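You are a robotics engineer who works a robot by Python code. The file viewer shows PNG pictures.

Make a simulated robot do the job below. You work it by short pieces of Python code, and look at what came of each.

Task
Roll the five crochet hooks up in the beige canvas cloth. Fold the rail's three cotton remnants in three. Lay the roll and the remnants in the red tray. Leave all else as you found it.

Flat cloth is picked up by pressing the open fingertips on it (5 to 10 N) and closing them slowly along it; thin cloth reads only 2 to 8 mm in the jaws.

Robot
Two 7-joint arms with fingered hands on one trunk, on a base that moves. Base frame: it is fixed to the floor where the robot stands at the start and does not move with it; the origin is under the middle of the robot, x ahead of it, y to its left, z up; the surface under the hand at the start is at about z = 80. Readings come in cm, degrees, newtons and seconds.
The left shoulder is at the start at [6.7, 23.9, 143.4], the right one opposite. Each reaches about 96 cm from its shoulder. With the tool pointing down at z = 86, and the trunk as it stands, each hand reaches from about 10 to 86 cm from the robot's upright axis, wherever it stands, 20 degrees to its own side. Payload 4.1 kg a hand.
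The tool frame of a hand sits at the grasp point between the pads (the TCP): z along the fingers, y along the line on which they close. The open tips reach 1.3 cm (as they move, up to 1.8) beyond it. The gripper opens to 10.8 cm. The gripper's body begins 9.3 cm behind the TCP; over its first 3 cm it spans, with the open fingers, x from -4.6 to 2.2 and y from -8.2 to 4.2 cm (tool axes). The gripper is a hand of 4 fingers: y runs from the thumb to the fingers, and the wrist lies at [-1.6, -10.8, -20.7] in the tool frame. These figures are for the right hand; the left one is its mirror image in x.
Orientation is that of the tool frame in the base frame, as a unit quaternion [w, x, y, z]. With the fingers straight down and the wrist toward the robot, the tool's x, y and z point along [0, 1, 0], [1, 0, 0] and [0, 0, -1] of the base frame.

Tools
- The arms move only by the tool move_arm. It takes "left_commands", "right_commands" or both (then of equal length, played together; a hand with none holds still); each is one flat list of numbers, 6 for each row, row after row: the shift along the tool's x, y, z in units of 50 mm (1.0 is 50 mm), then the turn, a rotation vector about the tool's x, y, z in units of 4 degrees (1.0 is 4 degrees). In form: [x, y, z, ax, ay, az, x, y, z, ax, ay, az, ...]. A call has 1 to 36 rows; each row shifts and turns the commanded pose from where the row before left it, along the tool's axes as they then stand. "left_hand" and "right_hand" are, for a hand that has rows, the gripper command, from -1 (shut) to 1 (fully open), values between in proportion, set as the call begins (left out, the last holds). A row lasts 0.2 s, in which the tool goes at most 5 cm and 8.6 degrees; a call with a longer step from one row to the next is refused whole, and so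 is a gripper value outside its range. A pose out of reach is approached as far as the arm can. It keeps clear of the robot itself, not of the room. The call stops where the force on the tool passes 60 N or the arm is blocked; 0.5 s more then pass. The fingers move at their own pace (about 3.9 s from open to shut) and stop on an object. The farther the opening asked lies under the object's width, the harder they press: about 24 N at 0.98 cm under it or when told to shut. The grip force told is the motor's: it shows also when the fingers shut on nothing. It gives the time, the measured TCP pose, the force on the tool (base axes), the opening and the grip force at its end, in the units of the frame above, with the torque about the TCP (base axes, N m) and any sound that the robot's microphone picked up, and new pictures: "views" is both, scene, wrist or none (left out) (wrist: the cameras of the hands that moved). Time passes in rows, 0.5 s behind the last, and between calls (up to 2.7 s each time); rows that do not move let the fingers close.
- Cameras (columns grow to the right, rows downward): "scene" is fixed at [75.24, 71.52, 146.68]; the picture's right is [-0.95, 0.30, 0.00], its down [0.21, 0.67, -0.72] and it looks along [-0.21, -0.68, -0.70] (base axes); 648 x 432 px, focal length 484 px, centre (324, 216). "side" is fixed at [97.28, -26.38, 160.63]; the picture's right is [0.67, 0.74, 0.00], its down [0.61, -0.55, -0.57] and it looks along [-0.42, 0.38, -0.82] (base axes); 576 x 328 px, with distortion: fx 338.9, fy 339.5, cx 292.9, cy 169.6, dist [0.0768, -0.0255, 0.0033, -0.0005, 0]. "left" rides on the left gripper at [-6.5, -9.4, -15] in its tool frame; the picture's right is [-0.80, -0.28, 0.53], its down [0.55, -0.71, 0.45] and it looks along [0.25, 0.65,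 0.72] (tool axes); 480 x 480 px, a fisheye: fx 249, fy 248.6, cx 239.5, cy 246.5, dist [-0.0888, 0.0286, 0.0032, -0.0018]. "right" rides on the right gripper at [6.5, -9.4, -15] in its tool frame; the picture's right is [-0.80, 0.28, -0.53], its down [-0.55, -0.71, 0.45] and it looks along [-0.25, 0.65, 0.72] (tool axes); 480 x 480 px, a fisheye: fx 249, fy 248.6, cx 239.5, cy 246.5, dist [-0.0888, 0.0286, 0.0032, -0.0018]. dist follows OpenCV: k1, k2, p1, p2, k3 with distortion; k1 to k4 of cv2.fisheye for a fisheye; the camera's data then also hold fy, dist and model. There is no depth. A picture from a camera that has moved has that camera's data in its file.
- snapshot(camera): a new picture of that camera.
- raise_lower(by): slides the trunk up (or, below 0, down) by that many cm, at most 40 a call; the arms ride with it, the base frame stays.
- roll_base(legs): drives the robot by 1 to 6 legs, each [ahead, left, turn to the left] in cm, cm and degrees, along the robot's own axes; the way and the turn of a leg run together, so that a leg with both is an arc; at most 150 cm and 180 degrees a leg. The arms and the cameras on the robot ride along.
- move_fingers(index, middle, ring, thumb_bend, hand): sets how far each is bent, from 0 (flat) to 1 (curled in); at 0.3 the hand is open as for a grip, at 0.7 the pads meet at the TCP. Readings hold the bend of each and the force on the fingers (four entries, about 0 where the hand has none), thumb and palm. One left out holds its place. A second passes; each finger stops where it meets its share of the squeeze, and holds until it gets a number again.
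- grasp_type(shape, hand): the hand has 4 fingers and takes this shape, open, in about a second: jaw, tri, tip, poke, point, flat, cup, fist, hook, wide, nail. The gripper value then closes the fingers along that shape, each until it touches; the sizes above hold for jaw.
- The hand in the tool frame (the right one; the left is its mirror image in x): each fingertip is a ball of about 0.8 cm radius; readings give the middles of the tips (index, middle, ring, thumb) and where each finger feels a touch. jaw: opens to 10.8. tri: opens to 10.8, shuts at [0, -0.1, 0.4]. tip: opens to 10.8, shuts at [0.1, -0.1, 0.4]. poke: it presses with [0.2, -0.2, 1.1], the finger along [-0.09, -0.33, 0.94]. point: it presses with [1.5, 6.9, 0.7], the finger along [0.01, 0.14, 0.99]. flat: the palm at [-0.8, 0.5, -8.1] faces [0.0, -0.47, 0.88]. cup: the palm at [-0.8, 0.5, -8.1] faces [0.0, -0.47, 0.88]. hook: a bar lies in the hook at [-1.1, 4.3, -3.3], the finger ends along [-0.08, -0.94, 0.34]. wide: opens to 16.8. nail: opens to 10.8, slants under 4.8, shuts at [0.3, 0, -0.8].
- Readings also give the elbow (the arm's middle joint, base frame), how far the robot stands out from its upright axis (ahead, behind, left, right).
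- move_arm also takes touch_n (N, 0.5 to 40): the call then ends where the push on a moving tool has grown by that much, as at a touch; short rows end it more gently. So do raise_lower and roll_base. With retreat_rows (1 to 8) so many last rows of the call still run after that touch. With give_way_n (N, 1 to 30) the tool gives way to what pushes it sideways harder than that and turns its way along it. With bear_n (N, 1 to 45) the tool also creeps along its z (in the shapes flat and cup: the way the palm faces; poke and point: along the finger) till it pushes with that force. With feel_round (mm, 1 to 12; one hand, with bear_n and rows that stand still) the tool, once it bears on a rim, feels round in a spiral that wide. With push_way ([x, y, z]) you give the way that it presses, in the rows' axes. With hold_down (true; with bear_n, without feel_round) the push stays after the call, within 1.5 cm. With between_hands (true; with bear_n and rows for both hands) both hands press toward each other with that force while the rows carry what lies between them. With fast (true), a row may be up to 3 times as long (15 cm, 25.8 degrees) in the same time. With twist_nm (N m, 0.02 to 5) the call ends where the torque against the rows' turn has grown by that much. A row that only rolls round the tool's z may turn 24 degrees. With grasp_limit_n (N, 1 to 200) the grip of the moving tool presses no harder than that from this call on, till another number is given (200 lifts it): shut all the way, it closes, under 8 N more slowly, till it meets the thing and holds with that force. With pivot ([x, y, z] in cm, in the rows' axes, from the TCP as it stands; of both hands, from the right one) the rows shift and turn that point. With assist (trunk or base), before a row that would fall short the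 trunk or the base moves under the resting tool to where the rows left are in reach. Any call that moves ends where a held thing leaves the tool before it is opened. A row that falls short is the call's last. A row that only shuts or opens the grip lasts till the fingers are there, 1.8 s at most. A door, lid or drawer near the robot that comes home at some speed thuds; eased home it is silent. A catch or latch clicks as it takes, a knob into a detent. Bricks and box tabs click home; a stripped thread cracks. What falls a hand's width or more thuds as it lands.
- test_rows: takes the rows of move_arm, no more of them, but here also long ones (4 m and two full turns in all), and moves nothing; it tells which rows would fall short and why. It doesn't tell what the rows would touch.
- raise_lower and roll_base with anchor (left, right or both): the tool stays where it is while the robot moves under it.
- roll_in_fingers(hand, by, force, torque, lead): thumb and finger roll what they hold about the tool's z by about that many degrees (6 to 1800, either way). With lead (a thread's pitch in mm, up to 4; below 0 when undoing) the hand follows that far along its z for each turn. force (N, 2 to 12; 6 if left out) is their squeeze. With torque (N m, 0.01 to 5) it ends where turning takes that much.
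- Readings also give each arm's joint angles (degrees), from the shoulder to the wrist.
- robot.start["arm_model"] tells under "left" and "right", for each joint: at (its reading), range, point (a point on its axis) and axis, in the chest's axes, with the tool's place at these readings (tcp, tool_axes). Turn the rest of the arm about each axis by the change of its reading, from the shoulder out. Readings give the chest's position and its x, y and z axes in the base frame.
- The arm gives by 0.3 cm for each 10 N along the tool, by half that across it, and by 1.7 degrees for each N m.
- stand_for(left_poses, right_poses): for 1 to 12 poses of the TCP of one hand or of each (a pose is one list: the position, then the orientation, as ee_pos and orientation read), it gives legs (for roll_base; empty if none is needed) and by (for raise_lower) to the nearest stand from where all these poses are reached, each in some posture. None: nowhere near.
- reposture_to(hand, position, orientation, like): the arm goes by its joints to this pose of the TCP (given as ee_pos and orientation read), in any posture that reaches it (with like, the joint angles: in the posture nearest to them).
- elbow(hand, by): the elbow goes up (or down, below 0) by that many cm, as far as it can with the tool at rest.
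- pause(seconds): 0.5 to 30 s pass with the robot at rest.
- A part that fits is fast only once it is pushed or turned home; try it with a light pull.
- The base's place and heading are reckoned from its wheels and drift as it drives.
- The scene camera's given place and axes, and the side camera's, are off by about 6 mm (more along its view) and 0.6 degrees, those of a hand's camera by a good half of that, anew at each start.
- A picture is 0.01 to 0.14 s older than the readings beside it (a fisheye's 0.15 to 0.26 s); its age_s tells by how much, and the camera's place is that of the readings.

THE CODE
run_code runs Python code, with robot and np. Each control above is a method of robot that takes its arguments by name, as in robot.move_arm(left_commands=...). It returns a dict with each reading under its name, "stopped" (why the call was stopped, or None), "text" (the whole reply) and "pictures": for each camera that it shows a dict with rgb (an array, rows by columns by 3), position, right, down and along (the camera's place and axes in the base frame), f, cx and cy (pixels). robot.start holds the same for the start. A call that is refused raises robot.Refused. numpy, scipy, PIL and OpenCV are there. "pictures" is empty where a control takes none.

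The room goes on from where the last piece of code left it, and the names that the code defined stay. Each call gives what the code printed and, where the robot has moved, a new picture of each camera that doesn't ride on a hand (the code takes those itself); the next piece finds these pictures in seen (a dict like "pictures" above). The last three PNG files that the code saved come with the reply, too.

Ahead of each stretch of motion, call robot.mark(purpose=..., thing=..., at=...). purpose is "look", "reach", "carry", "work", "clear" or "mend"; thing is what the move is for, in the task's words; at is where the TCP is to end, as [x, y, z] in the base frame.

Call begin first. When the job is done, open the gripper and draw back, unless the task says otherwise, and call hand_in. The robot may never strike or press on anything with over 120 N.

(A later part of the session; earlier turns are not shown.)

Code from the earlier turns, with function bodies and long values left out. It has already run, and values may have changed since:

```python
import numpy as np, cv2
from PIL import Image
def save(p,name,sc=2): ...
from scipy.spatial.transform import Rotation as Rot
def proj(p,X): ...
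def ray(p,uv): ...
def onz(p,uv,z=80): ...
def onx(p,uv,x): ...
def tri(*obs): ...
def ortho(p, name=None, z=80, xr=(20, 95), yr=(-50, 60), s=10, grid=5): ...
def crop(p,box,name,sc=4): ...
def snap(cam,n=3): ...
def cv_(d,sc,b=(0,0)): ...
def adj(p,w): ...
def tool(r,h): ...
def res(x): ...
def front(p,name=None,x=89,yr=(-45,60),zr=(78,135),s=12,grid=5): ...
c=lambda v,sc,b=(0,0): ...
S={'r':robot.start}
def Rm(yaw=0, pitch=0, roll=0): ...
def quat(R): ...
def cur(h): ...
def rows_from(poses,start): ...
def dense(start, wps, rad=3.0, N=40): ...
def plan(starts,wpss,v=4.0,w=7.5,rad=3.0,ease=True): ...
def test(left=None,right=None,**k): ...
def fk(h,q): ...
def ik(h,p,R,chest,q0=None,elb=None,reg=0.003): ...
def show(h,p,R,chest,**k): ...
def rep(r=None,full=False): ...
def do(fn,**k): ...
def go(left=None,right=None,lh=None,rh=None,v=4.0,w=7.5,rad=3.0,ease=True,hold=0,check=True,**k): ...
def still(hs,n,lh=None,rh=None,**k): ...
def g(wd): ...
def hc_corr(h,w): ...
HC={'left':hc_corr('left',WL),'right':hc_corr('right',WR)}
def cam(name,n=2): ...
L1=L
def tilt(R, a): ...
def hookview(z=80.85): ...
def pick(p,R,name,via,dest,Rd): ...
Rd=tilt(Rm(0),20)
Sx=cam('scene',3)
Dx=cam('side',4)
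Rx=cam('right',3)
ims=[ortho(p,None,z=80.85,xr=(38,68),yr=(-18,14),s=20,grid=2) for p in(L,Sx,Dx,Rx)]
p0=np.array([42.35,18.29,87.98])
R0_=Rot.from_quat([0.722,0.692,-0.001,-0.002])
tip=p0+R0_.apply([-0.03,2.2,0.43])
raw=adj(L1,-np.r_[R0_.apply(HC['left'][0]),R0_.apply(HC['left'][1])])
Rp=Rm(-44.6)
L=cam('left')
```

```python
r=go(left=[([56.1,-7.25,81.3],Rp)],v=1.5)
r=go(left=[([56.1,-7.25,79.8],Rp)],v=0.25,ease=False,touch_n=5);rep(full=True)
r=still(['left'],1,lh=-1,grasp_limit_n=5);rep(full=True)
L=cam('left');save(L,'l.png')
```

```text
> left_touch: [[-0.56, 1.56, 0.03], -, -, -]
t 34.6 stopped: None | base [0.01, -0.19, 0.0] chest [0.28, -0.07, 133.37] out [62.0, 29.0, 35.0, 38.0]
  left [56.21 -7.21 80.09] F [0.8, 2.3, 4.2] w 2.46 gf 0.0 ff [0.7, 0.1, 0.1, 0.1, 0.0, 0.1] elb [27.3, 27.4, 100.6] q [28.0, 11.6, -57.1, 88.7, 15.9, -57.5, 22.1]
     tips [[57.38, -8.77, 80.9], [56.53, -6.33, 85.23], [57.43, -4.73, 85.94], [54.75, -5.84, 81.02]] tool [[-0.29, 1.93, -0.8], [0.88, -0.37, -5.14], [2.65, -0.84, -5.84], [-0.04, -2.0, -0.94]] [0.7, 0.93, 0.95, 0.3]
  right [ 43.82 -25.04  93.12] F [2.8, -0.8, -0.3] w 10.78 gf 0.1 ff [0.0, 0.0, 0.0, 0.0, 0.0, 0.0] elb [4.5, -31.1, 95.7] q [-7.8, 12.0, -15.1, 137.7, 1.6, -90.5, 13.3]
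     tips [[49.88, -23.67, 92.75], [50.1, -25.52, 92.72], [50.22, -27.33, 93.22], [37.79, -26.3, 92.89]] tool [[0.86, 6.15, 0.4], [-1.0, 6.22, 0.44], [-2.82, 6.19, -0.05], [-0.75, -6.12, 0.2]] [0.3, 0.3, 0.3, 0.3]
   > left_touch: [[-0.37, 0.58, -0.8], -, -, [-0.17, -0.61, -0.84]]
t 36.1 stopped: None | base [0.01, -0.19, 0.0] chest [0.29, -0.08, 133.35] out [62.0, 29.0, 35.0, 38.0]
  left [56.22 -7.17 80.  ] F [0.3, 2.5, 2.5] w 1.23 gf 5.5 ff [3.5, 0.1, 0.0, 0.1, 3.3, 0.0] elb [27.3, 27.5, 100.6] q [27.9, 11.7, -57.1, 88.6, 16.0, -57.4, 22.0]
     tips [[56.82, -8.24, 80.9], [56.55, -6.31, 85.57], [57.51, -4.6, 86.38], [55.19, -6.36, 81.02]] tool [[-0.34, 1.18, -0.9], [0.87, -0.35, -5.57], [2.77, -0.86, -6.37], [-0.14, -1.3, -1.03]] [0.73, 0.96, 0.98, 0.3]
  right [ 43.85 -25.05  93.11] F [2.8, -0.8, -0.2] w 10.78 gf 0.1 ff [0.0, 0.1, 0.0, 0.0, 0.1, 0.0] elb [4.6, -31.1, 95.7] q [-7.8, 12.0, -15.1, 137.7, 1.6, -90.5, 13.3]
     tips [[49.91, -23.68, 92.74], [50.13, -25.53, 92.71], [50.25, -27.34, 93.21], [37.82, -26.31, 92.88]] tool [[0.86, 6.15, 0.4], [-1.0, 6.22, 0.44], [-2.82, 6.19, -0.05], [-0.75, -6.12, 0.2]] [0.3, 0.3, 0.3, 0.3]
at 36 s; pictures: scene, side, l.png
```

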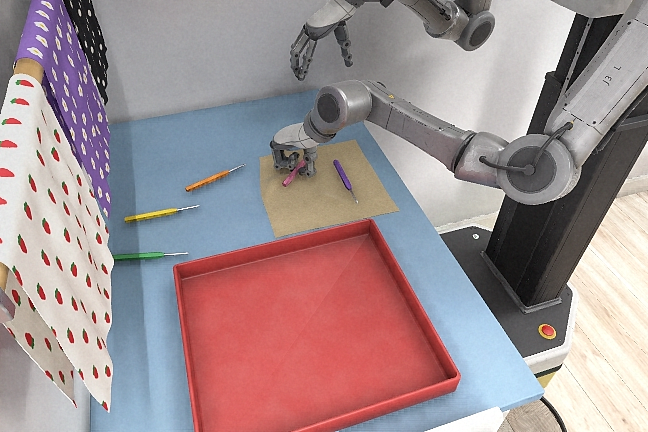

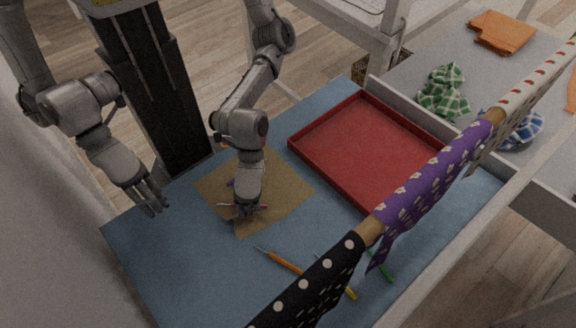

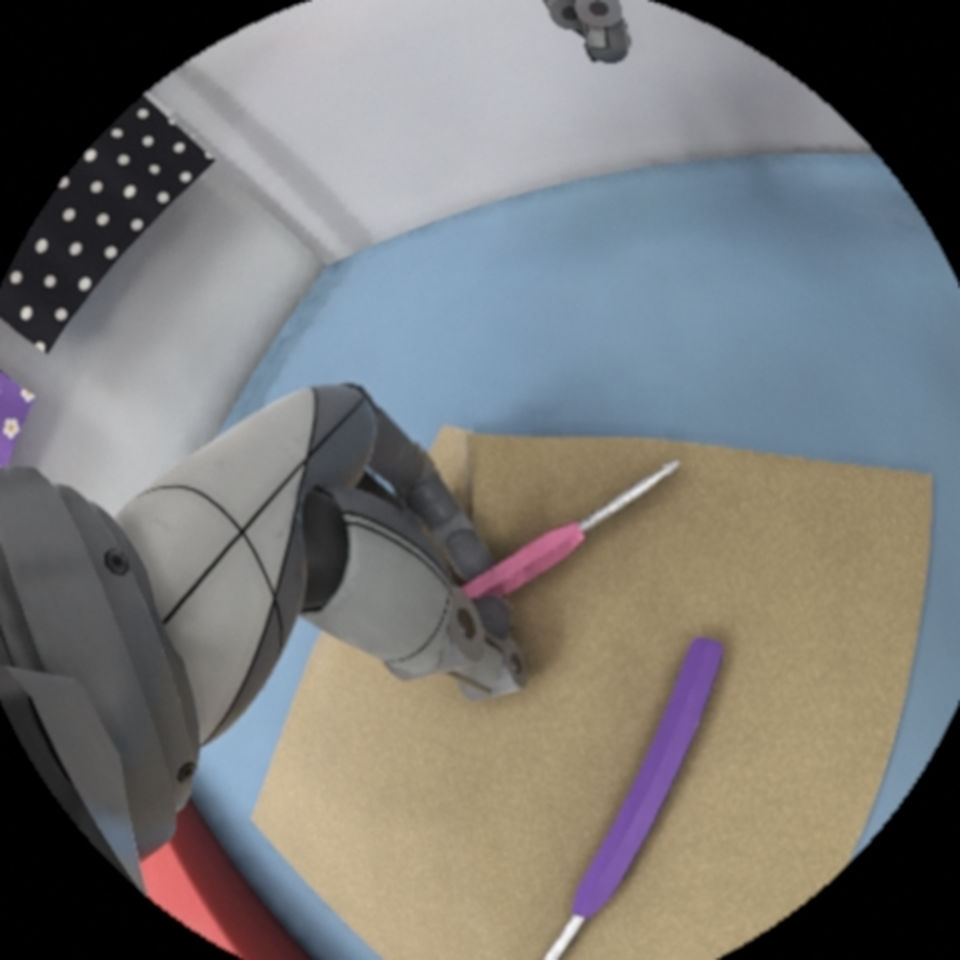

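```python
robot.mark(purpose='carry',thing='pink crochet hook',at=[49,-1.5,81.5])
r=go(left=[([56.2,-7.2,82.4],Rp)],v=0.8,ease=False);rep()
L=cam('left');save(L,'l.png');Sx=cam('scene',3);crop(Sx,(230,110,430,250),'c1.png',5)
```

```text
> left_touch: [[-0.27, 0.59, -0.76], -, -, [-0.16, -0.59, -0.81]]
t 37.5 stopped: None | base [0.01, -0.19, 0.0] chest [0.35, -0.09, 133.35] out [62.0, 29.0, 35.0, 38.0]
  left [56.18 -7.21 82.21] F [-0.3, 2.4, -1.4] w 1.1 gf 4.8 ff [3.3, 0.1, 0.0, 0.0, 3.2, 0.0] elb [27.7, 27.9, 100.9] q [28.5, 12.3, -56.2, 92.2, 17.0, -60.6, 22.4]
  right [ 43.86 -25.06  93.1 ] F [2.7, -1.0, 0.2] w 10.78 gf 0.2 ff [0.0, 0.0, 0.1, 0.0, 0.0, 0.1] elb [4.5, -31.1, 95.7] q [-7.8, 12.0, -15.1, 137.8, 1.6, -90.5, 13.3]
at 37 s; pictures: scene, side, l.png, c1.png
```

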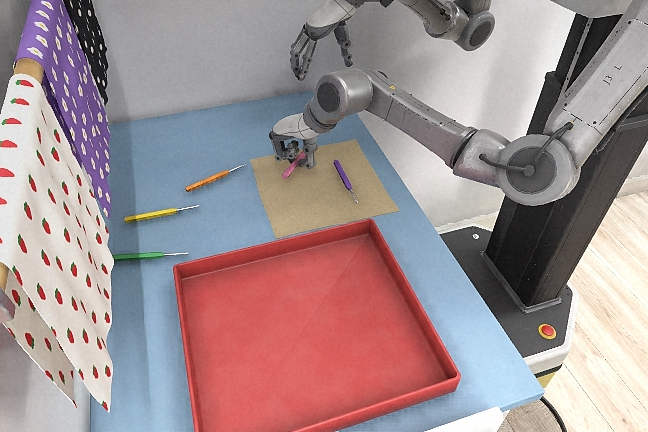

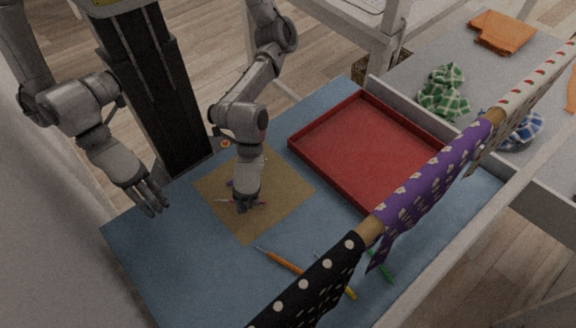

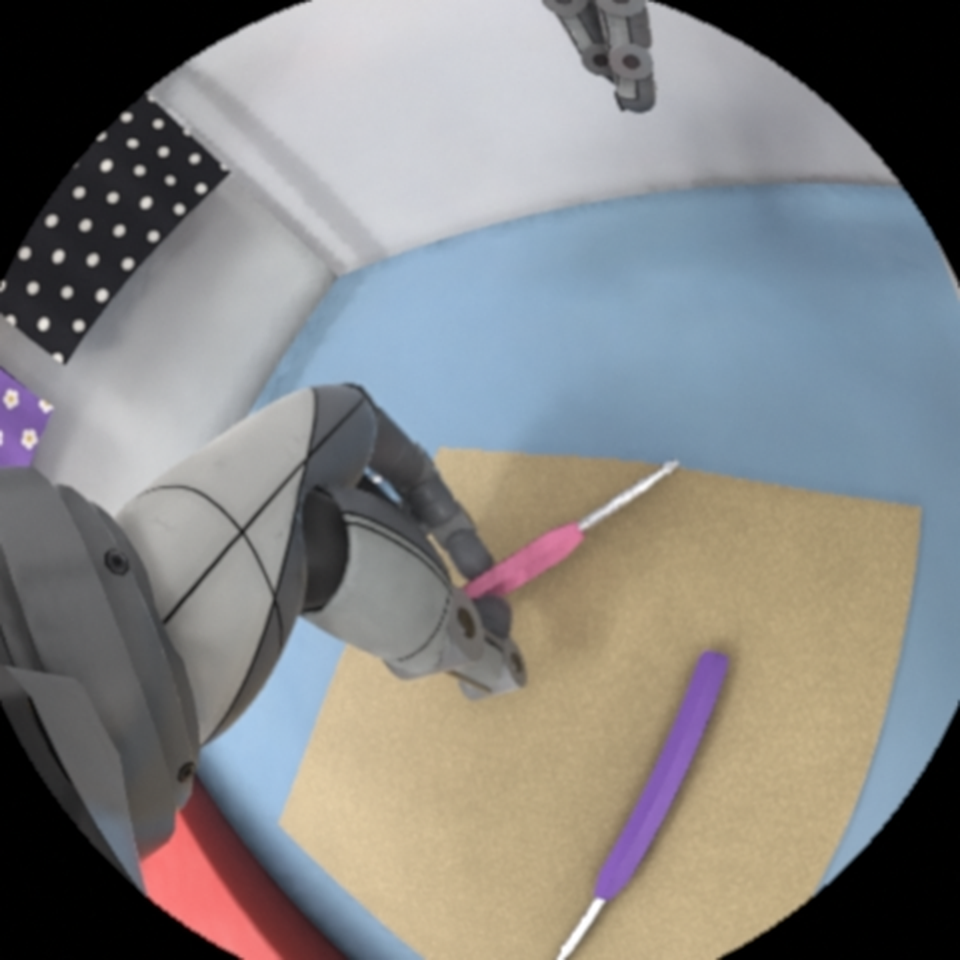

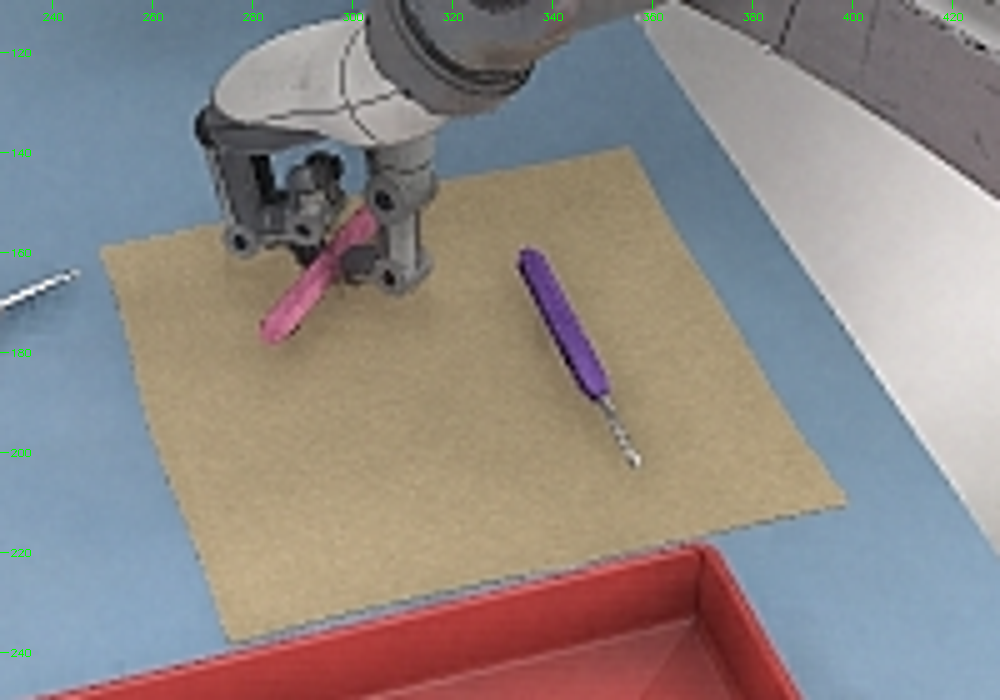

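```python
def four(z=80.85,xr=(36,68),yr=(-18,14),s=20,names=('left','scene','side','right'),grid=2,name='o1.png'):
    ps=[cam(n,3) for n in names]
    ims=[ortho(p,None,z=z,xr=xr,yr=yr,s=s,grid=grid) for p in ps]
    im=np.vstack([np.hstack(ims[:2]),np.hstack(ims[2:])]) if len(ims)==4 else np.hstack(ims)
    Image.fromarray(im).save(name);return ps
COL={'purple':((125,150),70),'pink':((160,175),60),'orange':((8,17),140),'yellow':((22,33),130),'green':((55,85),90)}
def hook(p,col,z=80.85,xr=(36,97),yr=(-25,14)):
    s=10;im=ortho(p,None,z=z,xr=xr,yr=yr,s=s,grid=0);hsv=cv2.cvtColor(im,cv2.COLOR_RGB2HSV)
    (h0,h1),sm=COL[col];m=((hsv[...,0]>=h0)&(hsv[...,0]<=h1)&(hsv[...,1]>sm)&(hsv[...,2]>35)).astype(np.uint8)
    n,lab,stt,_=cv2.connectedComponentsWithStats(m)
    if n<2: return None
    k=1+np.argmax(stt[1:,4]);rr,cc=np.nonzero(lab==k);X=np.c_[xr[1]-rr/s,yr[1]-cc/s];mu=X.mean(0)
    d=np.linalg.svd(X-mu,full_matrices=False)[2][0];t=(X-mu)@d
    return (mu+d*t.min()).round(2),(mu+d*t.max()).round(2),round(float(np.degrees(np.arctan2(d[1],d[0]))%180),1)
for n in('left','scene','side'):
    p=cam(n,3);print(n,hook(p,'purple',xr=(36,60)))
ortho(cam('left'),'o1.png',z=80.2,xr=(36,68),yr=(-18,14),s=25,grid=1)
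```

```text
left (array([47.53,  2.2 ]), array([47.35, -7.5 ]), 89.0)
scene (array([47.57,  2.2 ]), array([47.35, -7.8 ]), 88.7)
side (array([47.24, -5.59]), array([47.53, -7.2 ]), 100.1)
at 37 s; pictures: o1.png
```

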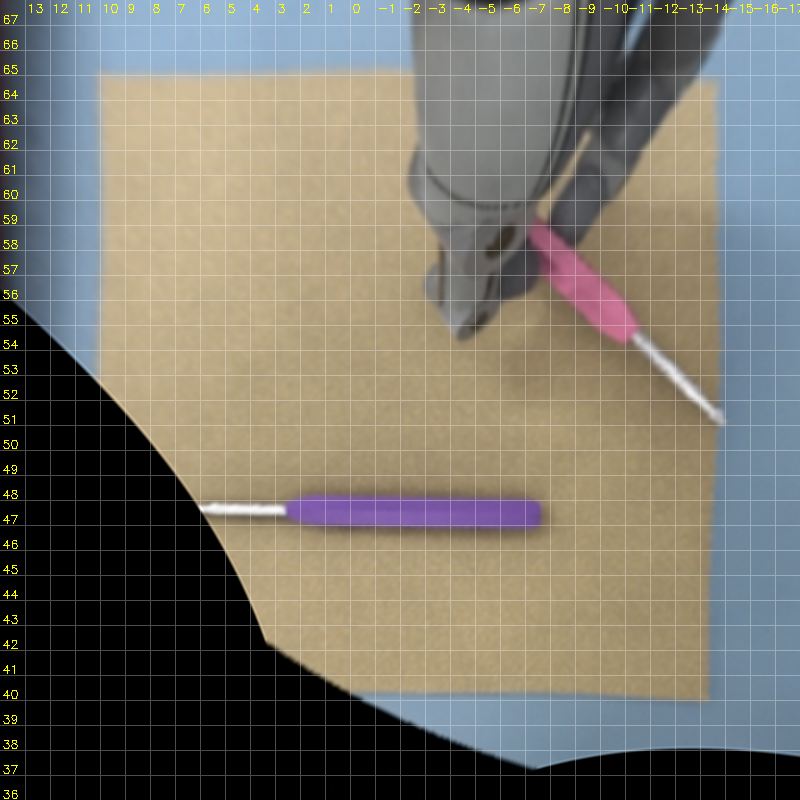

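```python
r=go(left=[([53,-4,82.6],Rm(-15)),([48.95,-2.1,82.2],Rm(-1))],v=2.0,w=5)
r=go(left=[([48.95,-2.1,81.6],Rm(-1))],v=0.6,ease=False);rep()
r=still(['left'],1,lh=g(2.4))
Ro=tilt(Rm(-70.6),12)
po=np.array([70.16,-11.27])+3.8*np.array([0.943,0.333])+[0.1,0]
print(po)
robot.mark(purpose='reach',thing='orange crochet hook',at=[po[0],po[1],80.3])
r=go(left=[([49.5,-2.1,86],Rm(-5)),([68,-9,87],Ro),([po[0],po[1],83.5],Ro)],v=4);rep()
ps=four(xr=(38,84),s=14)
for p in ps: print(hook(p,'orange',z=80.65),hook(p,'pink'),hook(p,'purple',xr=(36,60)))
```

```text
> left_touch: [[-0.26, 0.64, -0.73], -, -, [-0.19, -0.49, -0.71]]
   > left_touch: [[-0.33, 0.69, -0.69], -, -, [-0.19, -0.45, -0.81]]
t 41.0 stopped: None | base [0.01, -0.19, 0.0] chest [0.29, -0.09, 133.33] out [54.0, 29.0, 33.0, 38.0]
  left [48.92 -2.15 81.66] F [-0.3, 2.0, 0.3] w 0.99 gf 5.0 ff [3.2, 0.1, 0.0, 0.0, 3.3, 0.0] elb [18.3, 26.4, 96.6] q [14.3, 8.5, -58.8, 100.1, -16.6, -82.2, 63.0]
  right [ 43.86 -25.06  93.09] F [2.0, -1.0, 0.0] w 10.78 gf 0.0 ff [0.0, 0.0, 0.1, 0.0, 0.0, 0.0] elb [4.6, -31.1, 95.7] q [-7.8, 12.0, -15.1, 137.7, 1.6, -90.5, 13.3]
[ 73.8434 -10.0046]
t 46.0 stopped: None | base [0.01, -0.19, 0.0] chest [0.46, -0.13, 133.3] out [78.0, 29.0, 31.0, 38.0]
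  left [73.97 -9.93 83.54] F [0.5, 3.0, -0.5] w 2.31 gf 0.0 ff [0.0, 0.0, 0.1, 0.0, 0.0, 0.0] elb [41.8, 19.8, 115.0] q [60.6, 7.6, -72.1, 51.0, 63.2, -34.7, -19.1]
  right [ 43.86 -25.09  93.08] F [1.5, 0.5, -0.8] w 10.78 gf 0.0 ff [0.0, 0.1, 0.1, 0.1, 0.0, 0.1] elb [4.5, -31.1, 95.7] q [-7.9, 12.0, -15.1, 138.0, 1.6, -90.6, 13.3]
(array([75.49, -9.65]), array([ 70.16, -11.31]), 17.3) None None
(array([79.39, -8.17]), array([ 72.81, -10.33]), 18.2) (array([49.09,  3.31]), array([48.69, -6.93]), 87.7) (array([47.53,  2.2 ]), array([47.36, -7.8 ]), 89.0)
(array([79.5 , -8.21]), array([75.93, -9.31]), 17.1) (array([48.79,  0.61]), array([48.48, -6.81]), 87.7) (array([47.38, -0.1 ]), array([47.35, -7.2 ]), 89.8)
(array([79.18, -8.23]), array([ 70.58, -11.02]), 18.0) (array([82.1 , 13.87]), array([47.6 , 13.59]), 0.5) (array([47.52,  2.3 ]), array([47.35, -7.51]), 89.0)
at 46 s; pictures: scene, side, o1.png
```

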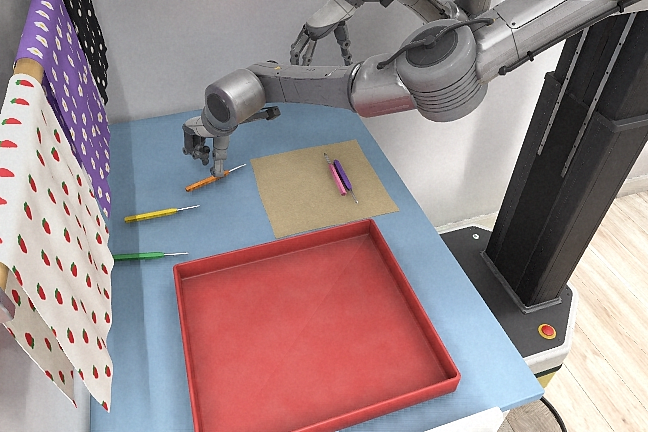

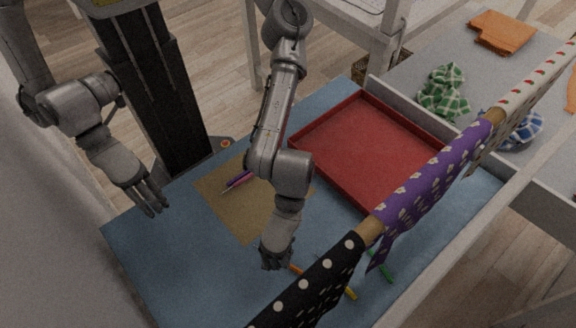

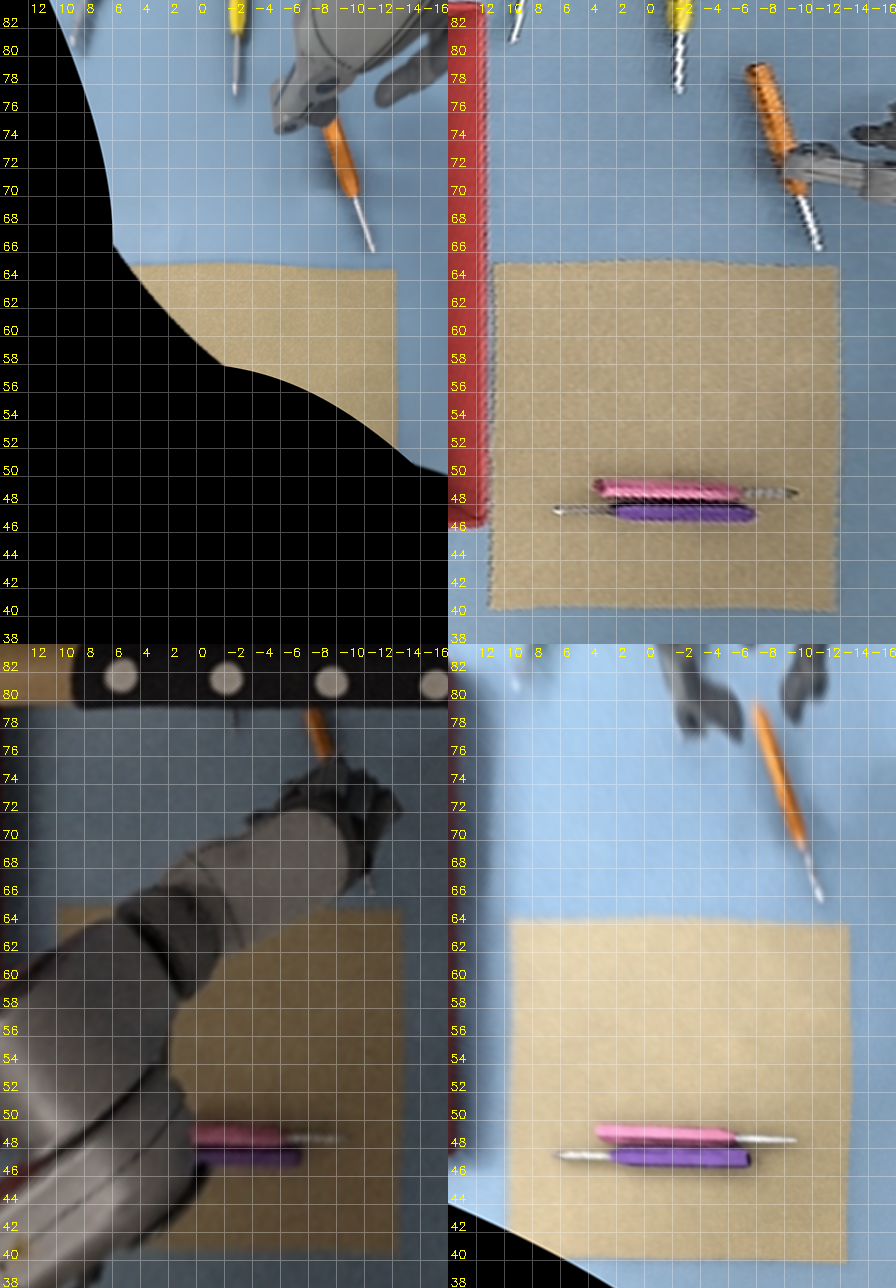

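```python
def nailpick(p,R,name,dest):
    r=go(left=[([p[0],p[1],80.25],R)],v=1.3)
    r=still(['left'],3,bear_n=3);rep(full=True)
    r=still(['left'],1,lh=-1,grasp_limit_n=5,bear_n=3);rep(full=True)
    robot.mark(purpose='carry',thing=name,at=dest)
    q=cur('left')[0]
    r=go(left=[([q[0],q[1],82.4],R)],v=0.8,ease=False);rep()
    return r
Ro=tilt(Rm(-71.8),12)
r=nailpick([74.0,-10.0],Ro,'orange crochet hook',[50.35,-2.1,81.6])
L=cam('left');save(L,'l.png')
```

```text
> left_touch: [[-0.51, 1.68, 0.09], -, -, -]
t 48.5 stopped: None | base [0.01, -0.19, 0.0] chest [0.4, -0.14, 133.31] out [78.0, 29.0, 31.0, 38.0]
  left [ 74.04 -10.    80.21] F [2.9, 0.8, 3.2] w 2.46 gf 0.0 ff [3.5, 0.1, 0.0, 0.1, 0.0, 0.0] elb [40.9, 16.3, 114.5] q [60.7, 2.1, -71.4, 39.0, 72.4, -31.7, -32.9]
     tips [[74.31, -12.03, 80.94], [73.84, -9.63, 85.4], [75.1, -8.8, 86.57], [73.24, -8.19, 81.14]] tool [[-0.22, 2.01, -0.79], [1.0, -0.41, -5.09], [2.67, -0.8, -5.94], [0.0, -1.97, -0.95]] [0.7, 0.93, 0.95, 0.29]
  right [ 43.84 -25.09  93.09] F [1.9, 0.0, -0.3] w 10.78 gf 0.1 ff [0.1, 0.0, 0.0, 0.0, 0.1, 0.0] elb [4.5, -31.1, 95.7] q [-7.9, 12.0, -15.1, 137.9, 1.6, -90.6, 13.3]
     tips [[49.9, -23.72, 92.72], [50.12, -25.57, 92.69], [50.24, -27.38, 93.18], [37.81, -26.35, 92.86]] tool [[0.86, 6.15, 0.4], [-1.0, 6.22, 0.44], [-2.82, 6.19, -0.05], [-0.75, -6.12, 0.2]] [0.3, 0.3, 0.3, 0.3]
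   > left_touch: [[-0.37, 0.71, -0.49], -, -, [-0.2, -0.38, -0.77]]
t 50.0 stopped: None | base [0.01, -0.19, 0.0] chest [0.41, -0.14, 133.3] out [78.0, 29.0, 31.0, 38.0]
  left [ 74.04 -10.    80.19] F [3.1, 0.3, 2.8] w 0.88 gf 5.0 ff [6.2, 0.0, 0.1, 0.0, 4.0, 0.0] elb [40.9, 16.3, 114.5] q [60.7, 2.1, -71.4, 39.0, 72.4, -31.7, -32.9]
     tips [[73.94, -11.4, 80.9], [73.55, -9.72, 85.73], [75.02, -8.82, 86.97], [73.36, -9.11, 81.05]] tool [[-0.37, 1.3, -0.8], [0.78, -0.41, -5.5], [2.68, -0.81, -6.36], [-0.18, -1.06, -0.92]] [0.72, 0.95, 0.97, 0.3]
  right [ 43.86 -25.09  93.09] F [1.8, 0.0, -0.5] w 10.78 gf 0.0 ff [0.0, 0.0, 0.1, 0.0, 0.0, 0.0] elb [4.5, -31.1, 95.7] q [-7.9, 12.0, -15.1, 137.9, 1.6, -90.6, 13.3]
     tips [[49.92, -23.72, 92.72], [50.14, -25.57, 92.69], [50.26, -27.38, 93.18], [37.83, -26.35, 92.86]] tool [[0.86, 6.15, 0.4], [-1.0, 6.22, 0.44], [-2.82, 6.19, -0.05], [-0.75, -6.12, 0.2]] [0.3, 0.3, 0.3, 0.3]
   > left_touch: [[-0.3, 0.62, -0.68], -, -, [-0.2, -0.38, -0.69]]
t 51.1 stopped: None | base [0.01, -0.19, 0.0] chest [0.46, -0.11, 133.3] out [78.0, 29.0, 31.0, 38.0]
  left [74.02 -9.88 82.29] F [-0.5, 2.1, -2.2] w 0.84 gf 2.8 ff [2.3, 0.1, 0.0, 0.0, 2.4, 0.0] elb [41.6, 18.6, 114.8] q [60.7, 5.7, -71.7, 46.7, 67.3, -34.0, -25.7]
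  right [ 43.86 -25.08  93.09] F [2.5, -0.6, -0.3] w 10.78 gf 0.1 ff [0.1, 0.0, 0.1, 0.1, 0.1, 0.1] elb [4.5, -31.1, 95.7] q [-7.9, 12.0, -15.1, 138.0, 1.6, -90.6, 13.3]
at 51 s; pictures: scene, side, l.png
```

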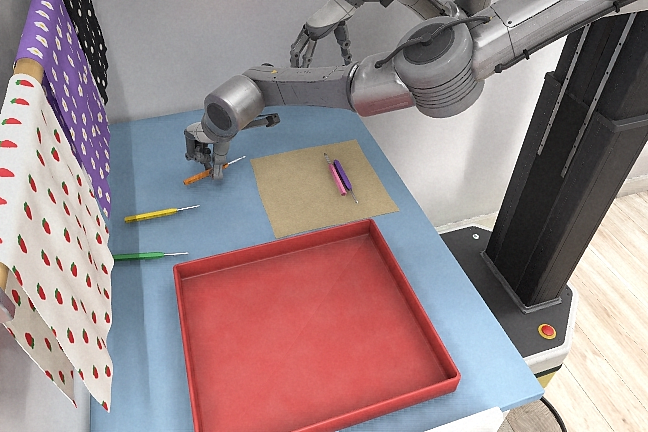

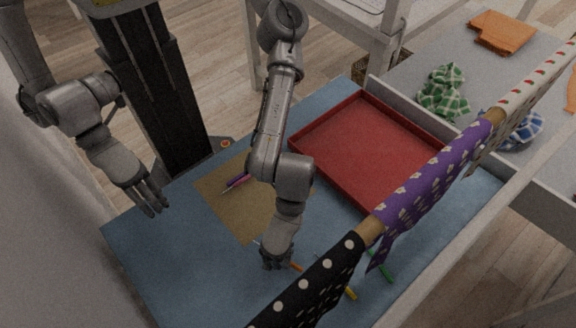

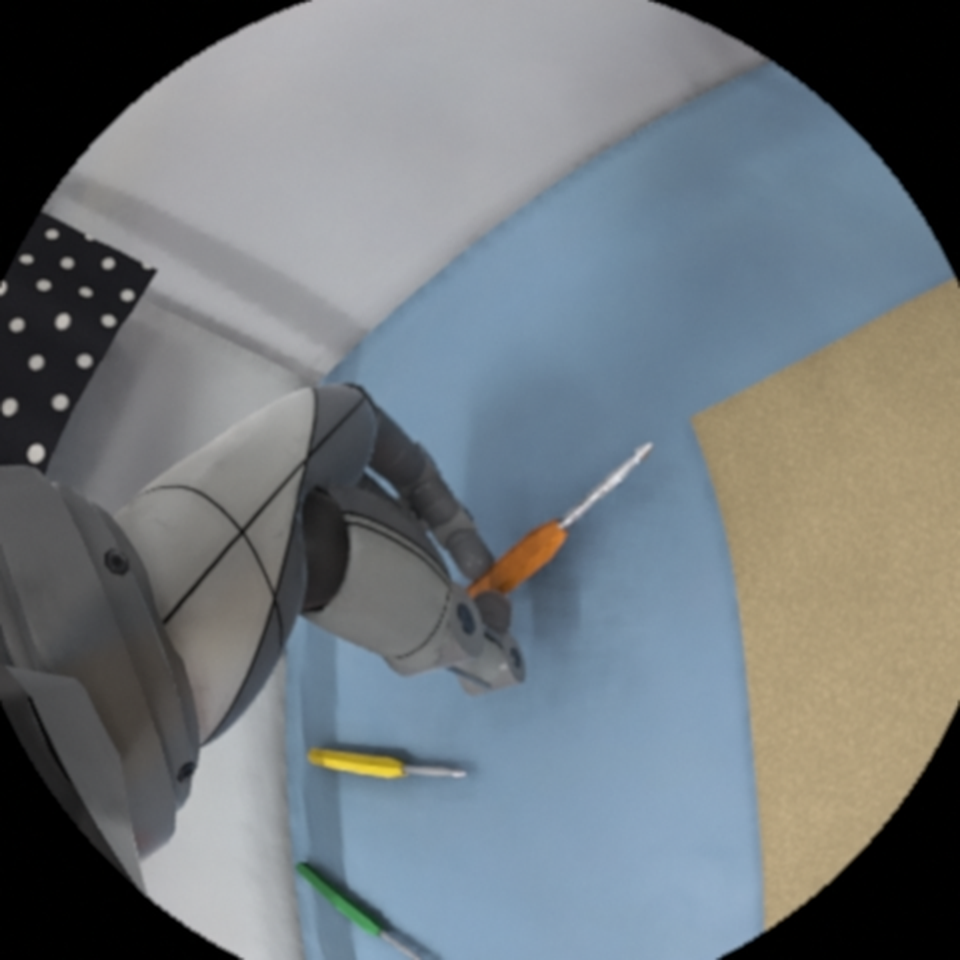

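```python
Rd=tilt(Rm(-1.5),12)
r=go(left=[([68,-8.5,83],tilt(Rm(-58),12)),([52.5,-2.6,83],tilt(Rm(-6),12)),([50.3,-2.1,82.3],Rd)],v=2.2,w=6);rep()
ps=four(z=83.0,xr=(42,60),s=25,names=('left','scene'))
for p in ps: print(hook(p,'orange',z=83.0),hook(p,'pink',yr=(-15,10)))
```

```text
> left_touch: [[-0.32, 0.64, -0.58], -, -, [-0.17, -0.46, -0.56]]
t 54.5 stopped: None | base [0.01, -0.19, 0.0] chest [0.32, -0.11, 133.27] out [56.0, 29.0, 32.0, 38.0]
  left [50.13 -2.14 82.37] F [1.1, 2.3, -0.8] w 0.62 gf 3.0 ff [3.1, 0.1, 0.0, 0.1, 2.9, 0.0] elb [22.9, 24.6, 98.1] q [21.9, 6.7, -64.4, 94.9, -16.3, -92.7, 63.5]
  right [ 43.88 -25.07  93.08] F [2.9, -0.6, 1.0] w 10.78 gf 0.0 ff [0.0, 0.0, 0.1, 0.0, 0.0, 0.1] elb [4.6, -31.1, 95.6] q [-7.7, 12.0, -15.1, 137.8, 1.7, -90.7, 13.3]
(array([50.4 , -1.77]), array([49.68, -6.43]), 81.3) (array([48.95, -1.28]), array([48.69, -6.71]), 87.3)
(array([50.84,  4.39]), array([50.31, -3.23]), 86.0) (array([48.24, -3.77]), array([49.07,  3.33]), 83.3)
at 55 s; pictures: scene, side, o1.png
```

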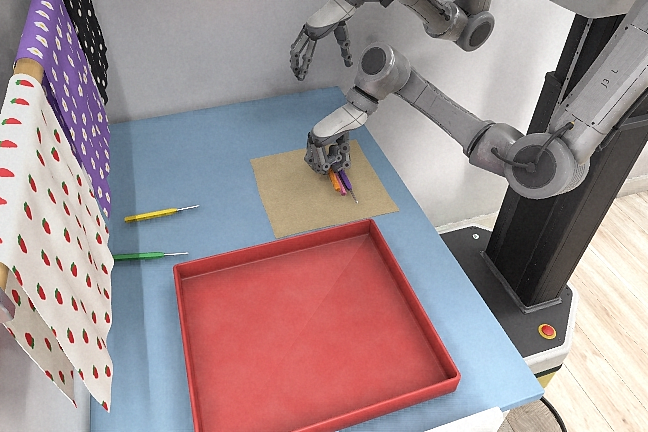

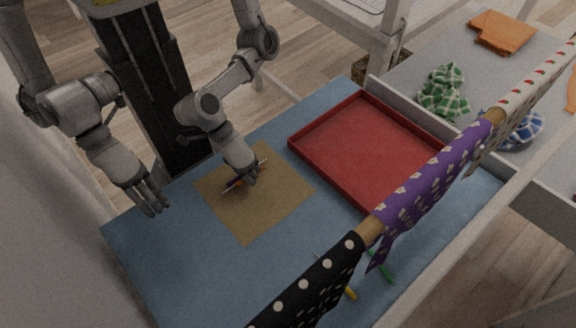

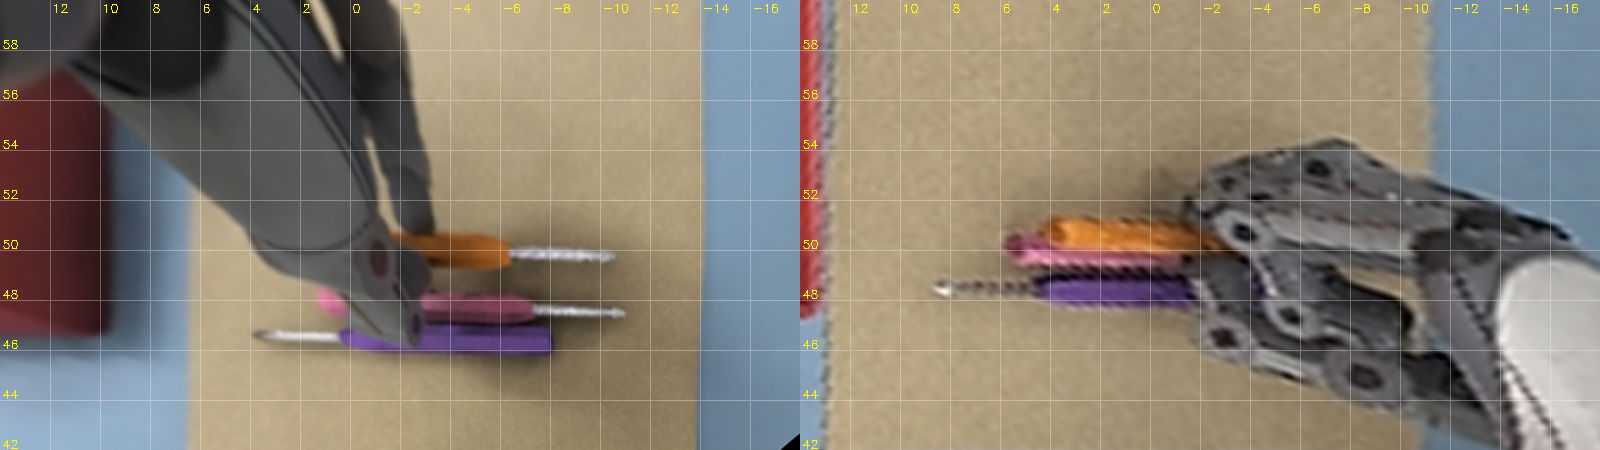

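```python
Rd=tilt(Rm(0),12)
r=go(left=[([50.3,-2.1,81.6],Rd)],v=0.8,ease=False)
r=still(['left'],1,lh=g(2.4))
robot.mark(purpose='reach',thing='yellow crochet hook',at=[85.5,-2.75,80.3])
r=go(left=[([50.6,-2.1,86],Rd),([58,-2.5,88],tilt(Rm(-70),20))],v=4);rep()
ps=four(xr=(38,68),s=20)
r=do('roll_base',legs=[[16,0,0]]);rep()
```

```text
> left_touch: [[-0.37, 0.69, -0.58], -, -, [-0.25, -0.4, -0.57]]
t 60.3 stopped: None | base [0.01, -0.19, 0.0] chest [0.36, -0.05, 133.29] out [62.0, 29.0, 43.0, 38.0]
  left [58.03 -2.45 88.02] F [0.8, 1.1, 0.0] w 2.42 gf 0.0 ff [0.0, 0.0, 0.0, 0.0, 0.1, 0.0] elb [35.0, 37.0, 109.5] q [42.9, 29.9, -73.4, 104.8, 20.3, -53.1, 13.9]
  right [ 43.84 -25.03  93.11] F [2.8, -0.8, 0.4] w 10.78 gf 0.0 ff [0.0, 0.0, 0.1, 0.1, 0.0, 0.1] elb [4.5, -31.1, 95.7] q [-7.8, 12.0, -15.1, 137.9, 1.6, -90.6, 13.3]
t 65.9 stopped: stopped in leg 1: the robot was blocked (the scanner: something stands in the base's way); the commanded pose is now the measured one | base [10.72, 0.05, -0.1] chest [10.92, -0.11, 133.29] out [62.0, 29.0, 43.0, 38.0]
  left [68.6  -2.62 87.99] F [1.2, 1.4, -1.3] w 2.42 gf 0.1 ff [0.1, 0.1, 0.0, 0.0, 0.0, 0.0] elb [45.6, 36.9, 109.5] q [42.9, 29.8, -73.3, 104.7, 20.3, -53.1, 14.0]
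  right [ 54.35 -25.18  93.11] F [0.8, -0.5, -1.4] w 10.78 gf 0.1 ff [0.0, 0.1, 0.0, 0.0, 0.0, 0.0] elb [15.0, -31.11, 95.7] q [-7.8, 12.0, -15.1, 137.9, 1.6, -90.6, 13.3]
at 66 s; pictures: scene, side, o1.png
```

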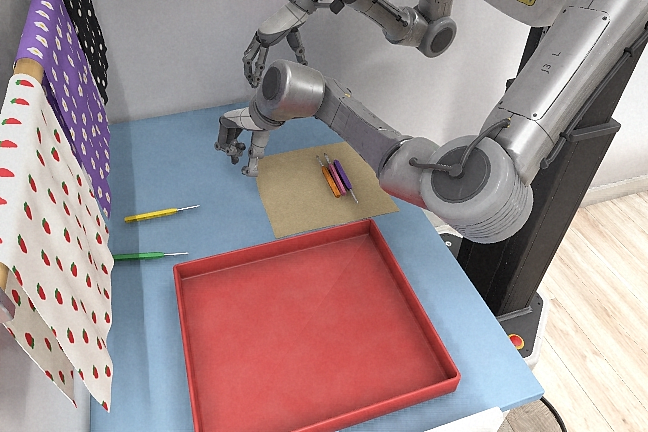

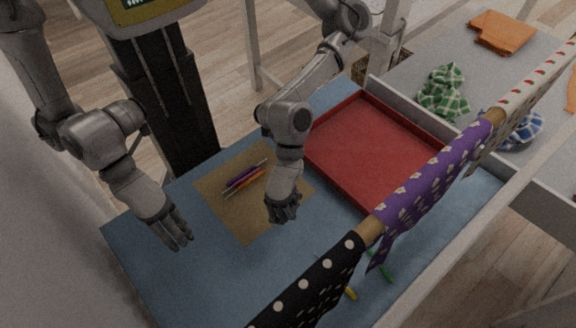

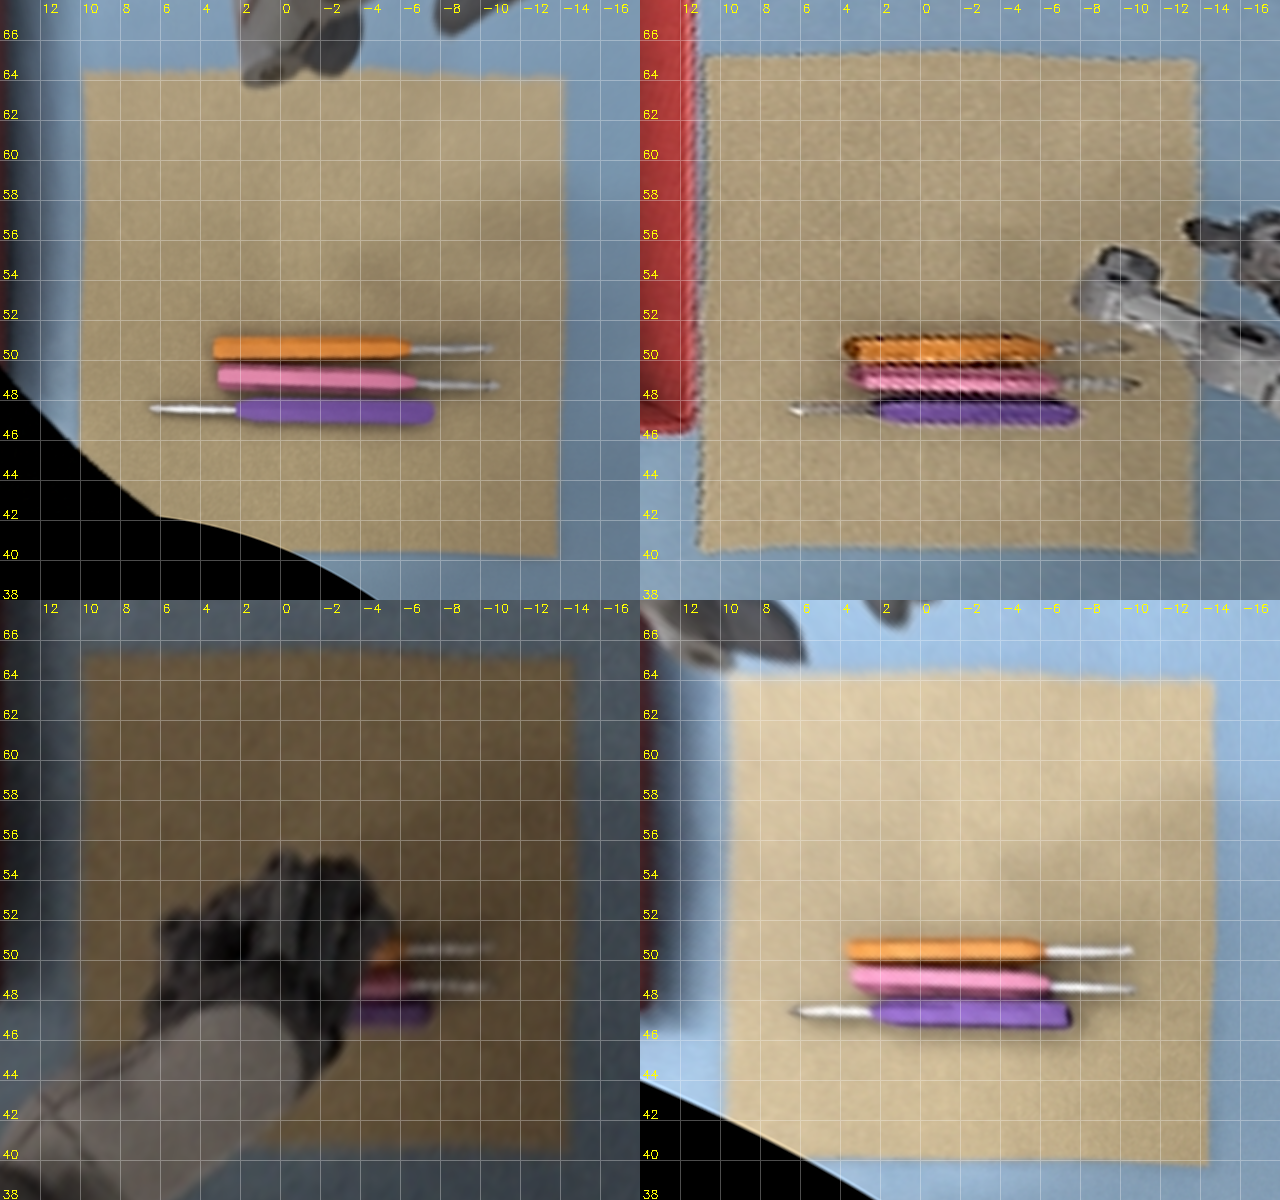

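```python
print(S['r']['text'][:200])
L=cam('left',3);R=cam('right',3);Sx=cam('scene',3)
for n,p in(('L',L),('R',R),('S',Sx)):
    print(n,'yellow',hook(p,'yellow',z=80.65,xr=(75,97)),'green',hook(p,'green',z=80.65,xr=(75,97)),'orange',hook(p,'orange'),'purple',hook(p,'purple',xr=(36,60)))
save(L,'l.png')
for tl in(20,30,40):
    Ry=tilt(Rm(-92.3),tl);Rg=tilt(Rm(-104.5),tl)
    print(tl,test(left=[([85.2,-2.75,84],Ry),([85.2,-2.75,80.2],Ry)])['text'].split('\n')[0])
    print(tl,test(left=[([88.5,7.4,84],Rg),([88.5,7.4,80.2],Rg)])['text'].split('\n')[0])
def Rup(a,yaw=0,h='left'):
    # palm up: fingers point ahead and up by a, thumb on top
    z=np.array([np.cos(np.radians(a)),0,np.sin(np.radians(a))]);y=np.array([np.sin(np.radians(a)),0,-np.cos(np.radians(a))])
    return Rot.from_euler('z',yaw,degrees=True)*Rot.from_matrix(np.array([np.cross(y,z),y,z]).T)
for cz in(133,123):
  ch=[10.9,0,cz];print(ch)
  for yc in(33.8,6.2,-21.5):
    show('left',[89.5,yc+9,102],Rup(45),ch,q0=[40,10,-30,80,-120,-40,-60])
    show('right',[89.5,yc-9,102],Rup(45),ch,q0=[40,10,-30,80,-120,-40,-60])
```

```text
clock: 65.9
left_ee_pos: [68.6, -2.62, 87.99]
left_orientation: [-0.028, 0.969, 0.172, 0.173]
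left_wrist_force: [1.2, 1.4, -1.3]
left_ft_torque: [-0.34, 0.11, -0.14]
left_grip_width: 2.42
left_grip_fo
L yellow None green (array([95.18,  5.7 ]), array([85.17,  7.92]), 167.5) orange (array([50.86, -0.29]), array([50.52, -6.51]), 86.8) purple (array([48.2 , -5.86]), array([47.19, -7.65]), 60.7)
R yellow (array([91.5 , -3.03]), array([82.  , -2.86]), 179.0) green None orange (array([50.48,  3.5 ]), array([50.47, -6.4 ]), 90.0) purple (array([47.6 ,  1.11]), array([47.35, -7.61]), 88.3)
S yellow (array([91.49, -2.98]), array([81.89, -2.63]), 177.9) green (array([94.05,  6.11]), array([85.05,  8.39]), 165.8) orange (array([50.56,  3.8 ]), array([50.52, -6.6 ]), 89.8) purple (array([47.49,  2.1 ]), array([47.36, -7.7 ]), 89.3)
20 every row is in reach
20 left hand would fall short: row 5, 6 (row 5: the arm is stretched; short by 0.6 cm and 1.0 degrees; the last pose is in reach with the trunk moved by -5.0 cm; with assist the robot looks for a place from which the rows are in reach)
30 every row is in reach
30 every row is in reach
40 every row is in reach
40 every row is in reach
[10.9, 0, 133]
left [89.5, 42.8, 102] err 0.0 q [  28.   43.  -37.   53. -116.  -32.   -6.] elbow [ 38.  47. 109.] wrist [67. 41. 95.]
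right [89.5, 24.799999999999997, 102] err 6.1 q [  70.  -21. -142.   20.   10.  -60.  -39.] elbow [ 46.  -3. 115.] wrist [64. 21. 99.]
left [89.5, 15.2, 102] err 0.0 q [  27.   12.  -27.   57. -109.  -31.  -47.] elbow [ 38.  29. 101.] wrist [67. 14. 95.]
right [89.5, -2.8, 102] err 0.0 q [  32.   -1.  -27.   46. -112.  -37.  -50.] elbow [ 40. -20. 102.] wrist [67. -1. 95.]
left [89.5, -12.5, 102] err 0.5 q [  54.  -21.   18.    7. -162.  -50.  -35.] elbow [ 46.   7. 112.] wrist [ 67. -14.  95.]
right [89.5, -30.5, 102] err 0.0 q [  25.   30.  -30.   59. -110.  -29.  -29.] elbow [ 37. -40. 104.] wrist [ 67. -29.  95.]
[10.9, 0, 123]
left [89.5, 42.8, 102] err 0.0 q [  24.   46.  -25.   69. -103.  -19.  -25.] elbow [ 35.  49. 100.] wrist [67. 41. 95.]
right [89.5, 24.799999999999997, 102] err 2.6 q [  78.  -21. -135.   22.   12.  -63.  -44.] elbow [ 47.  -1. 110.] wrist [66. 24. 97.]
left [89.5, 15.2, 102] err 0.0 q [ 25.   9. -20.  73. -86. -24. -79.] elbow [37. 27. 90.] wrist [67. 14. 95.]
right [89.5, -2.8, 102] err 0.0 q [ 30.  -5. -19.  64. -98. -29. -78.] elbow [ 39. -18.  91.] wrist [67. -1. 95.]
left [89.5, -12.5, 102] err 0.0 q [  44.  -18.  -20.   38. -109.  -41.  -66.] elbow [43.  8. 98.] wrist [ 67. -14.  95.]
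right [89.5, -30.5, 102] err 0.0 q [ 22.  25. -15.  75. -91. -15. -61.] elbow [ 35. -38.  92.] wrist [ 67. -29.  95.]
at 66 s; pictures: scene, side, l.png
```

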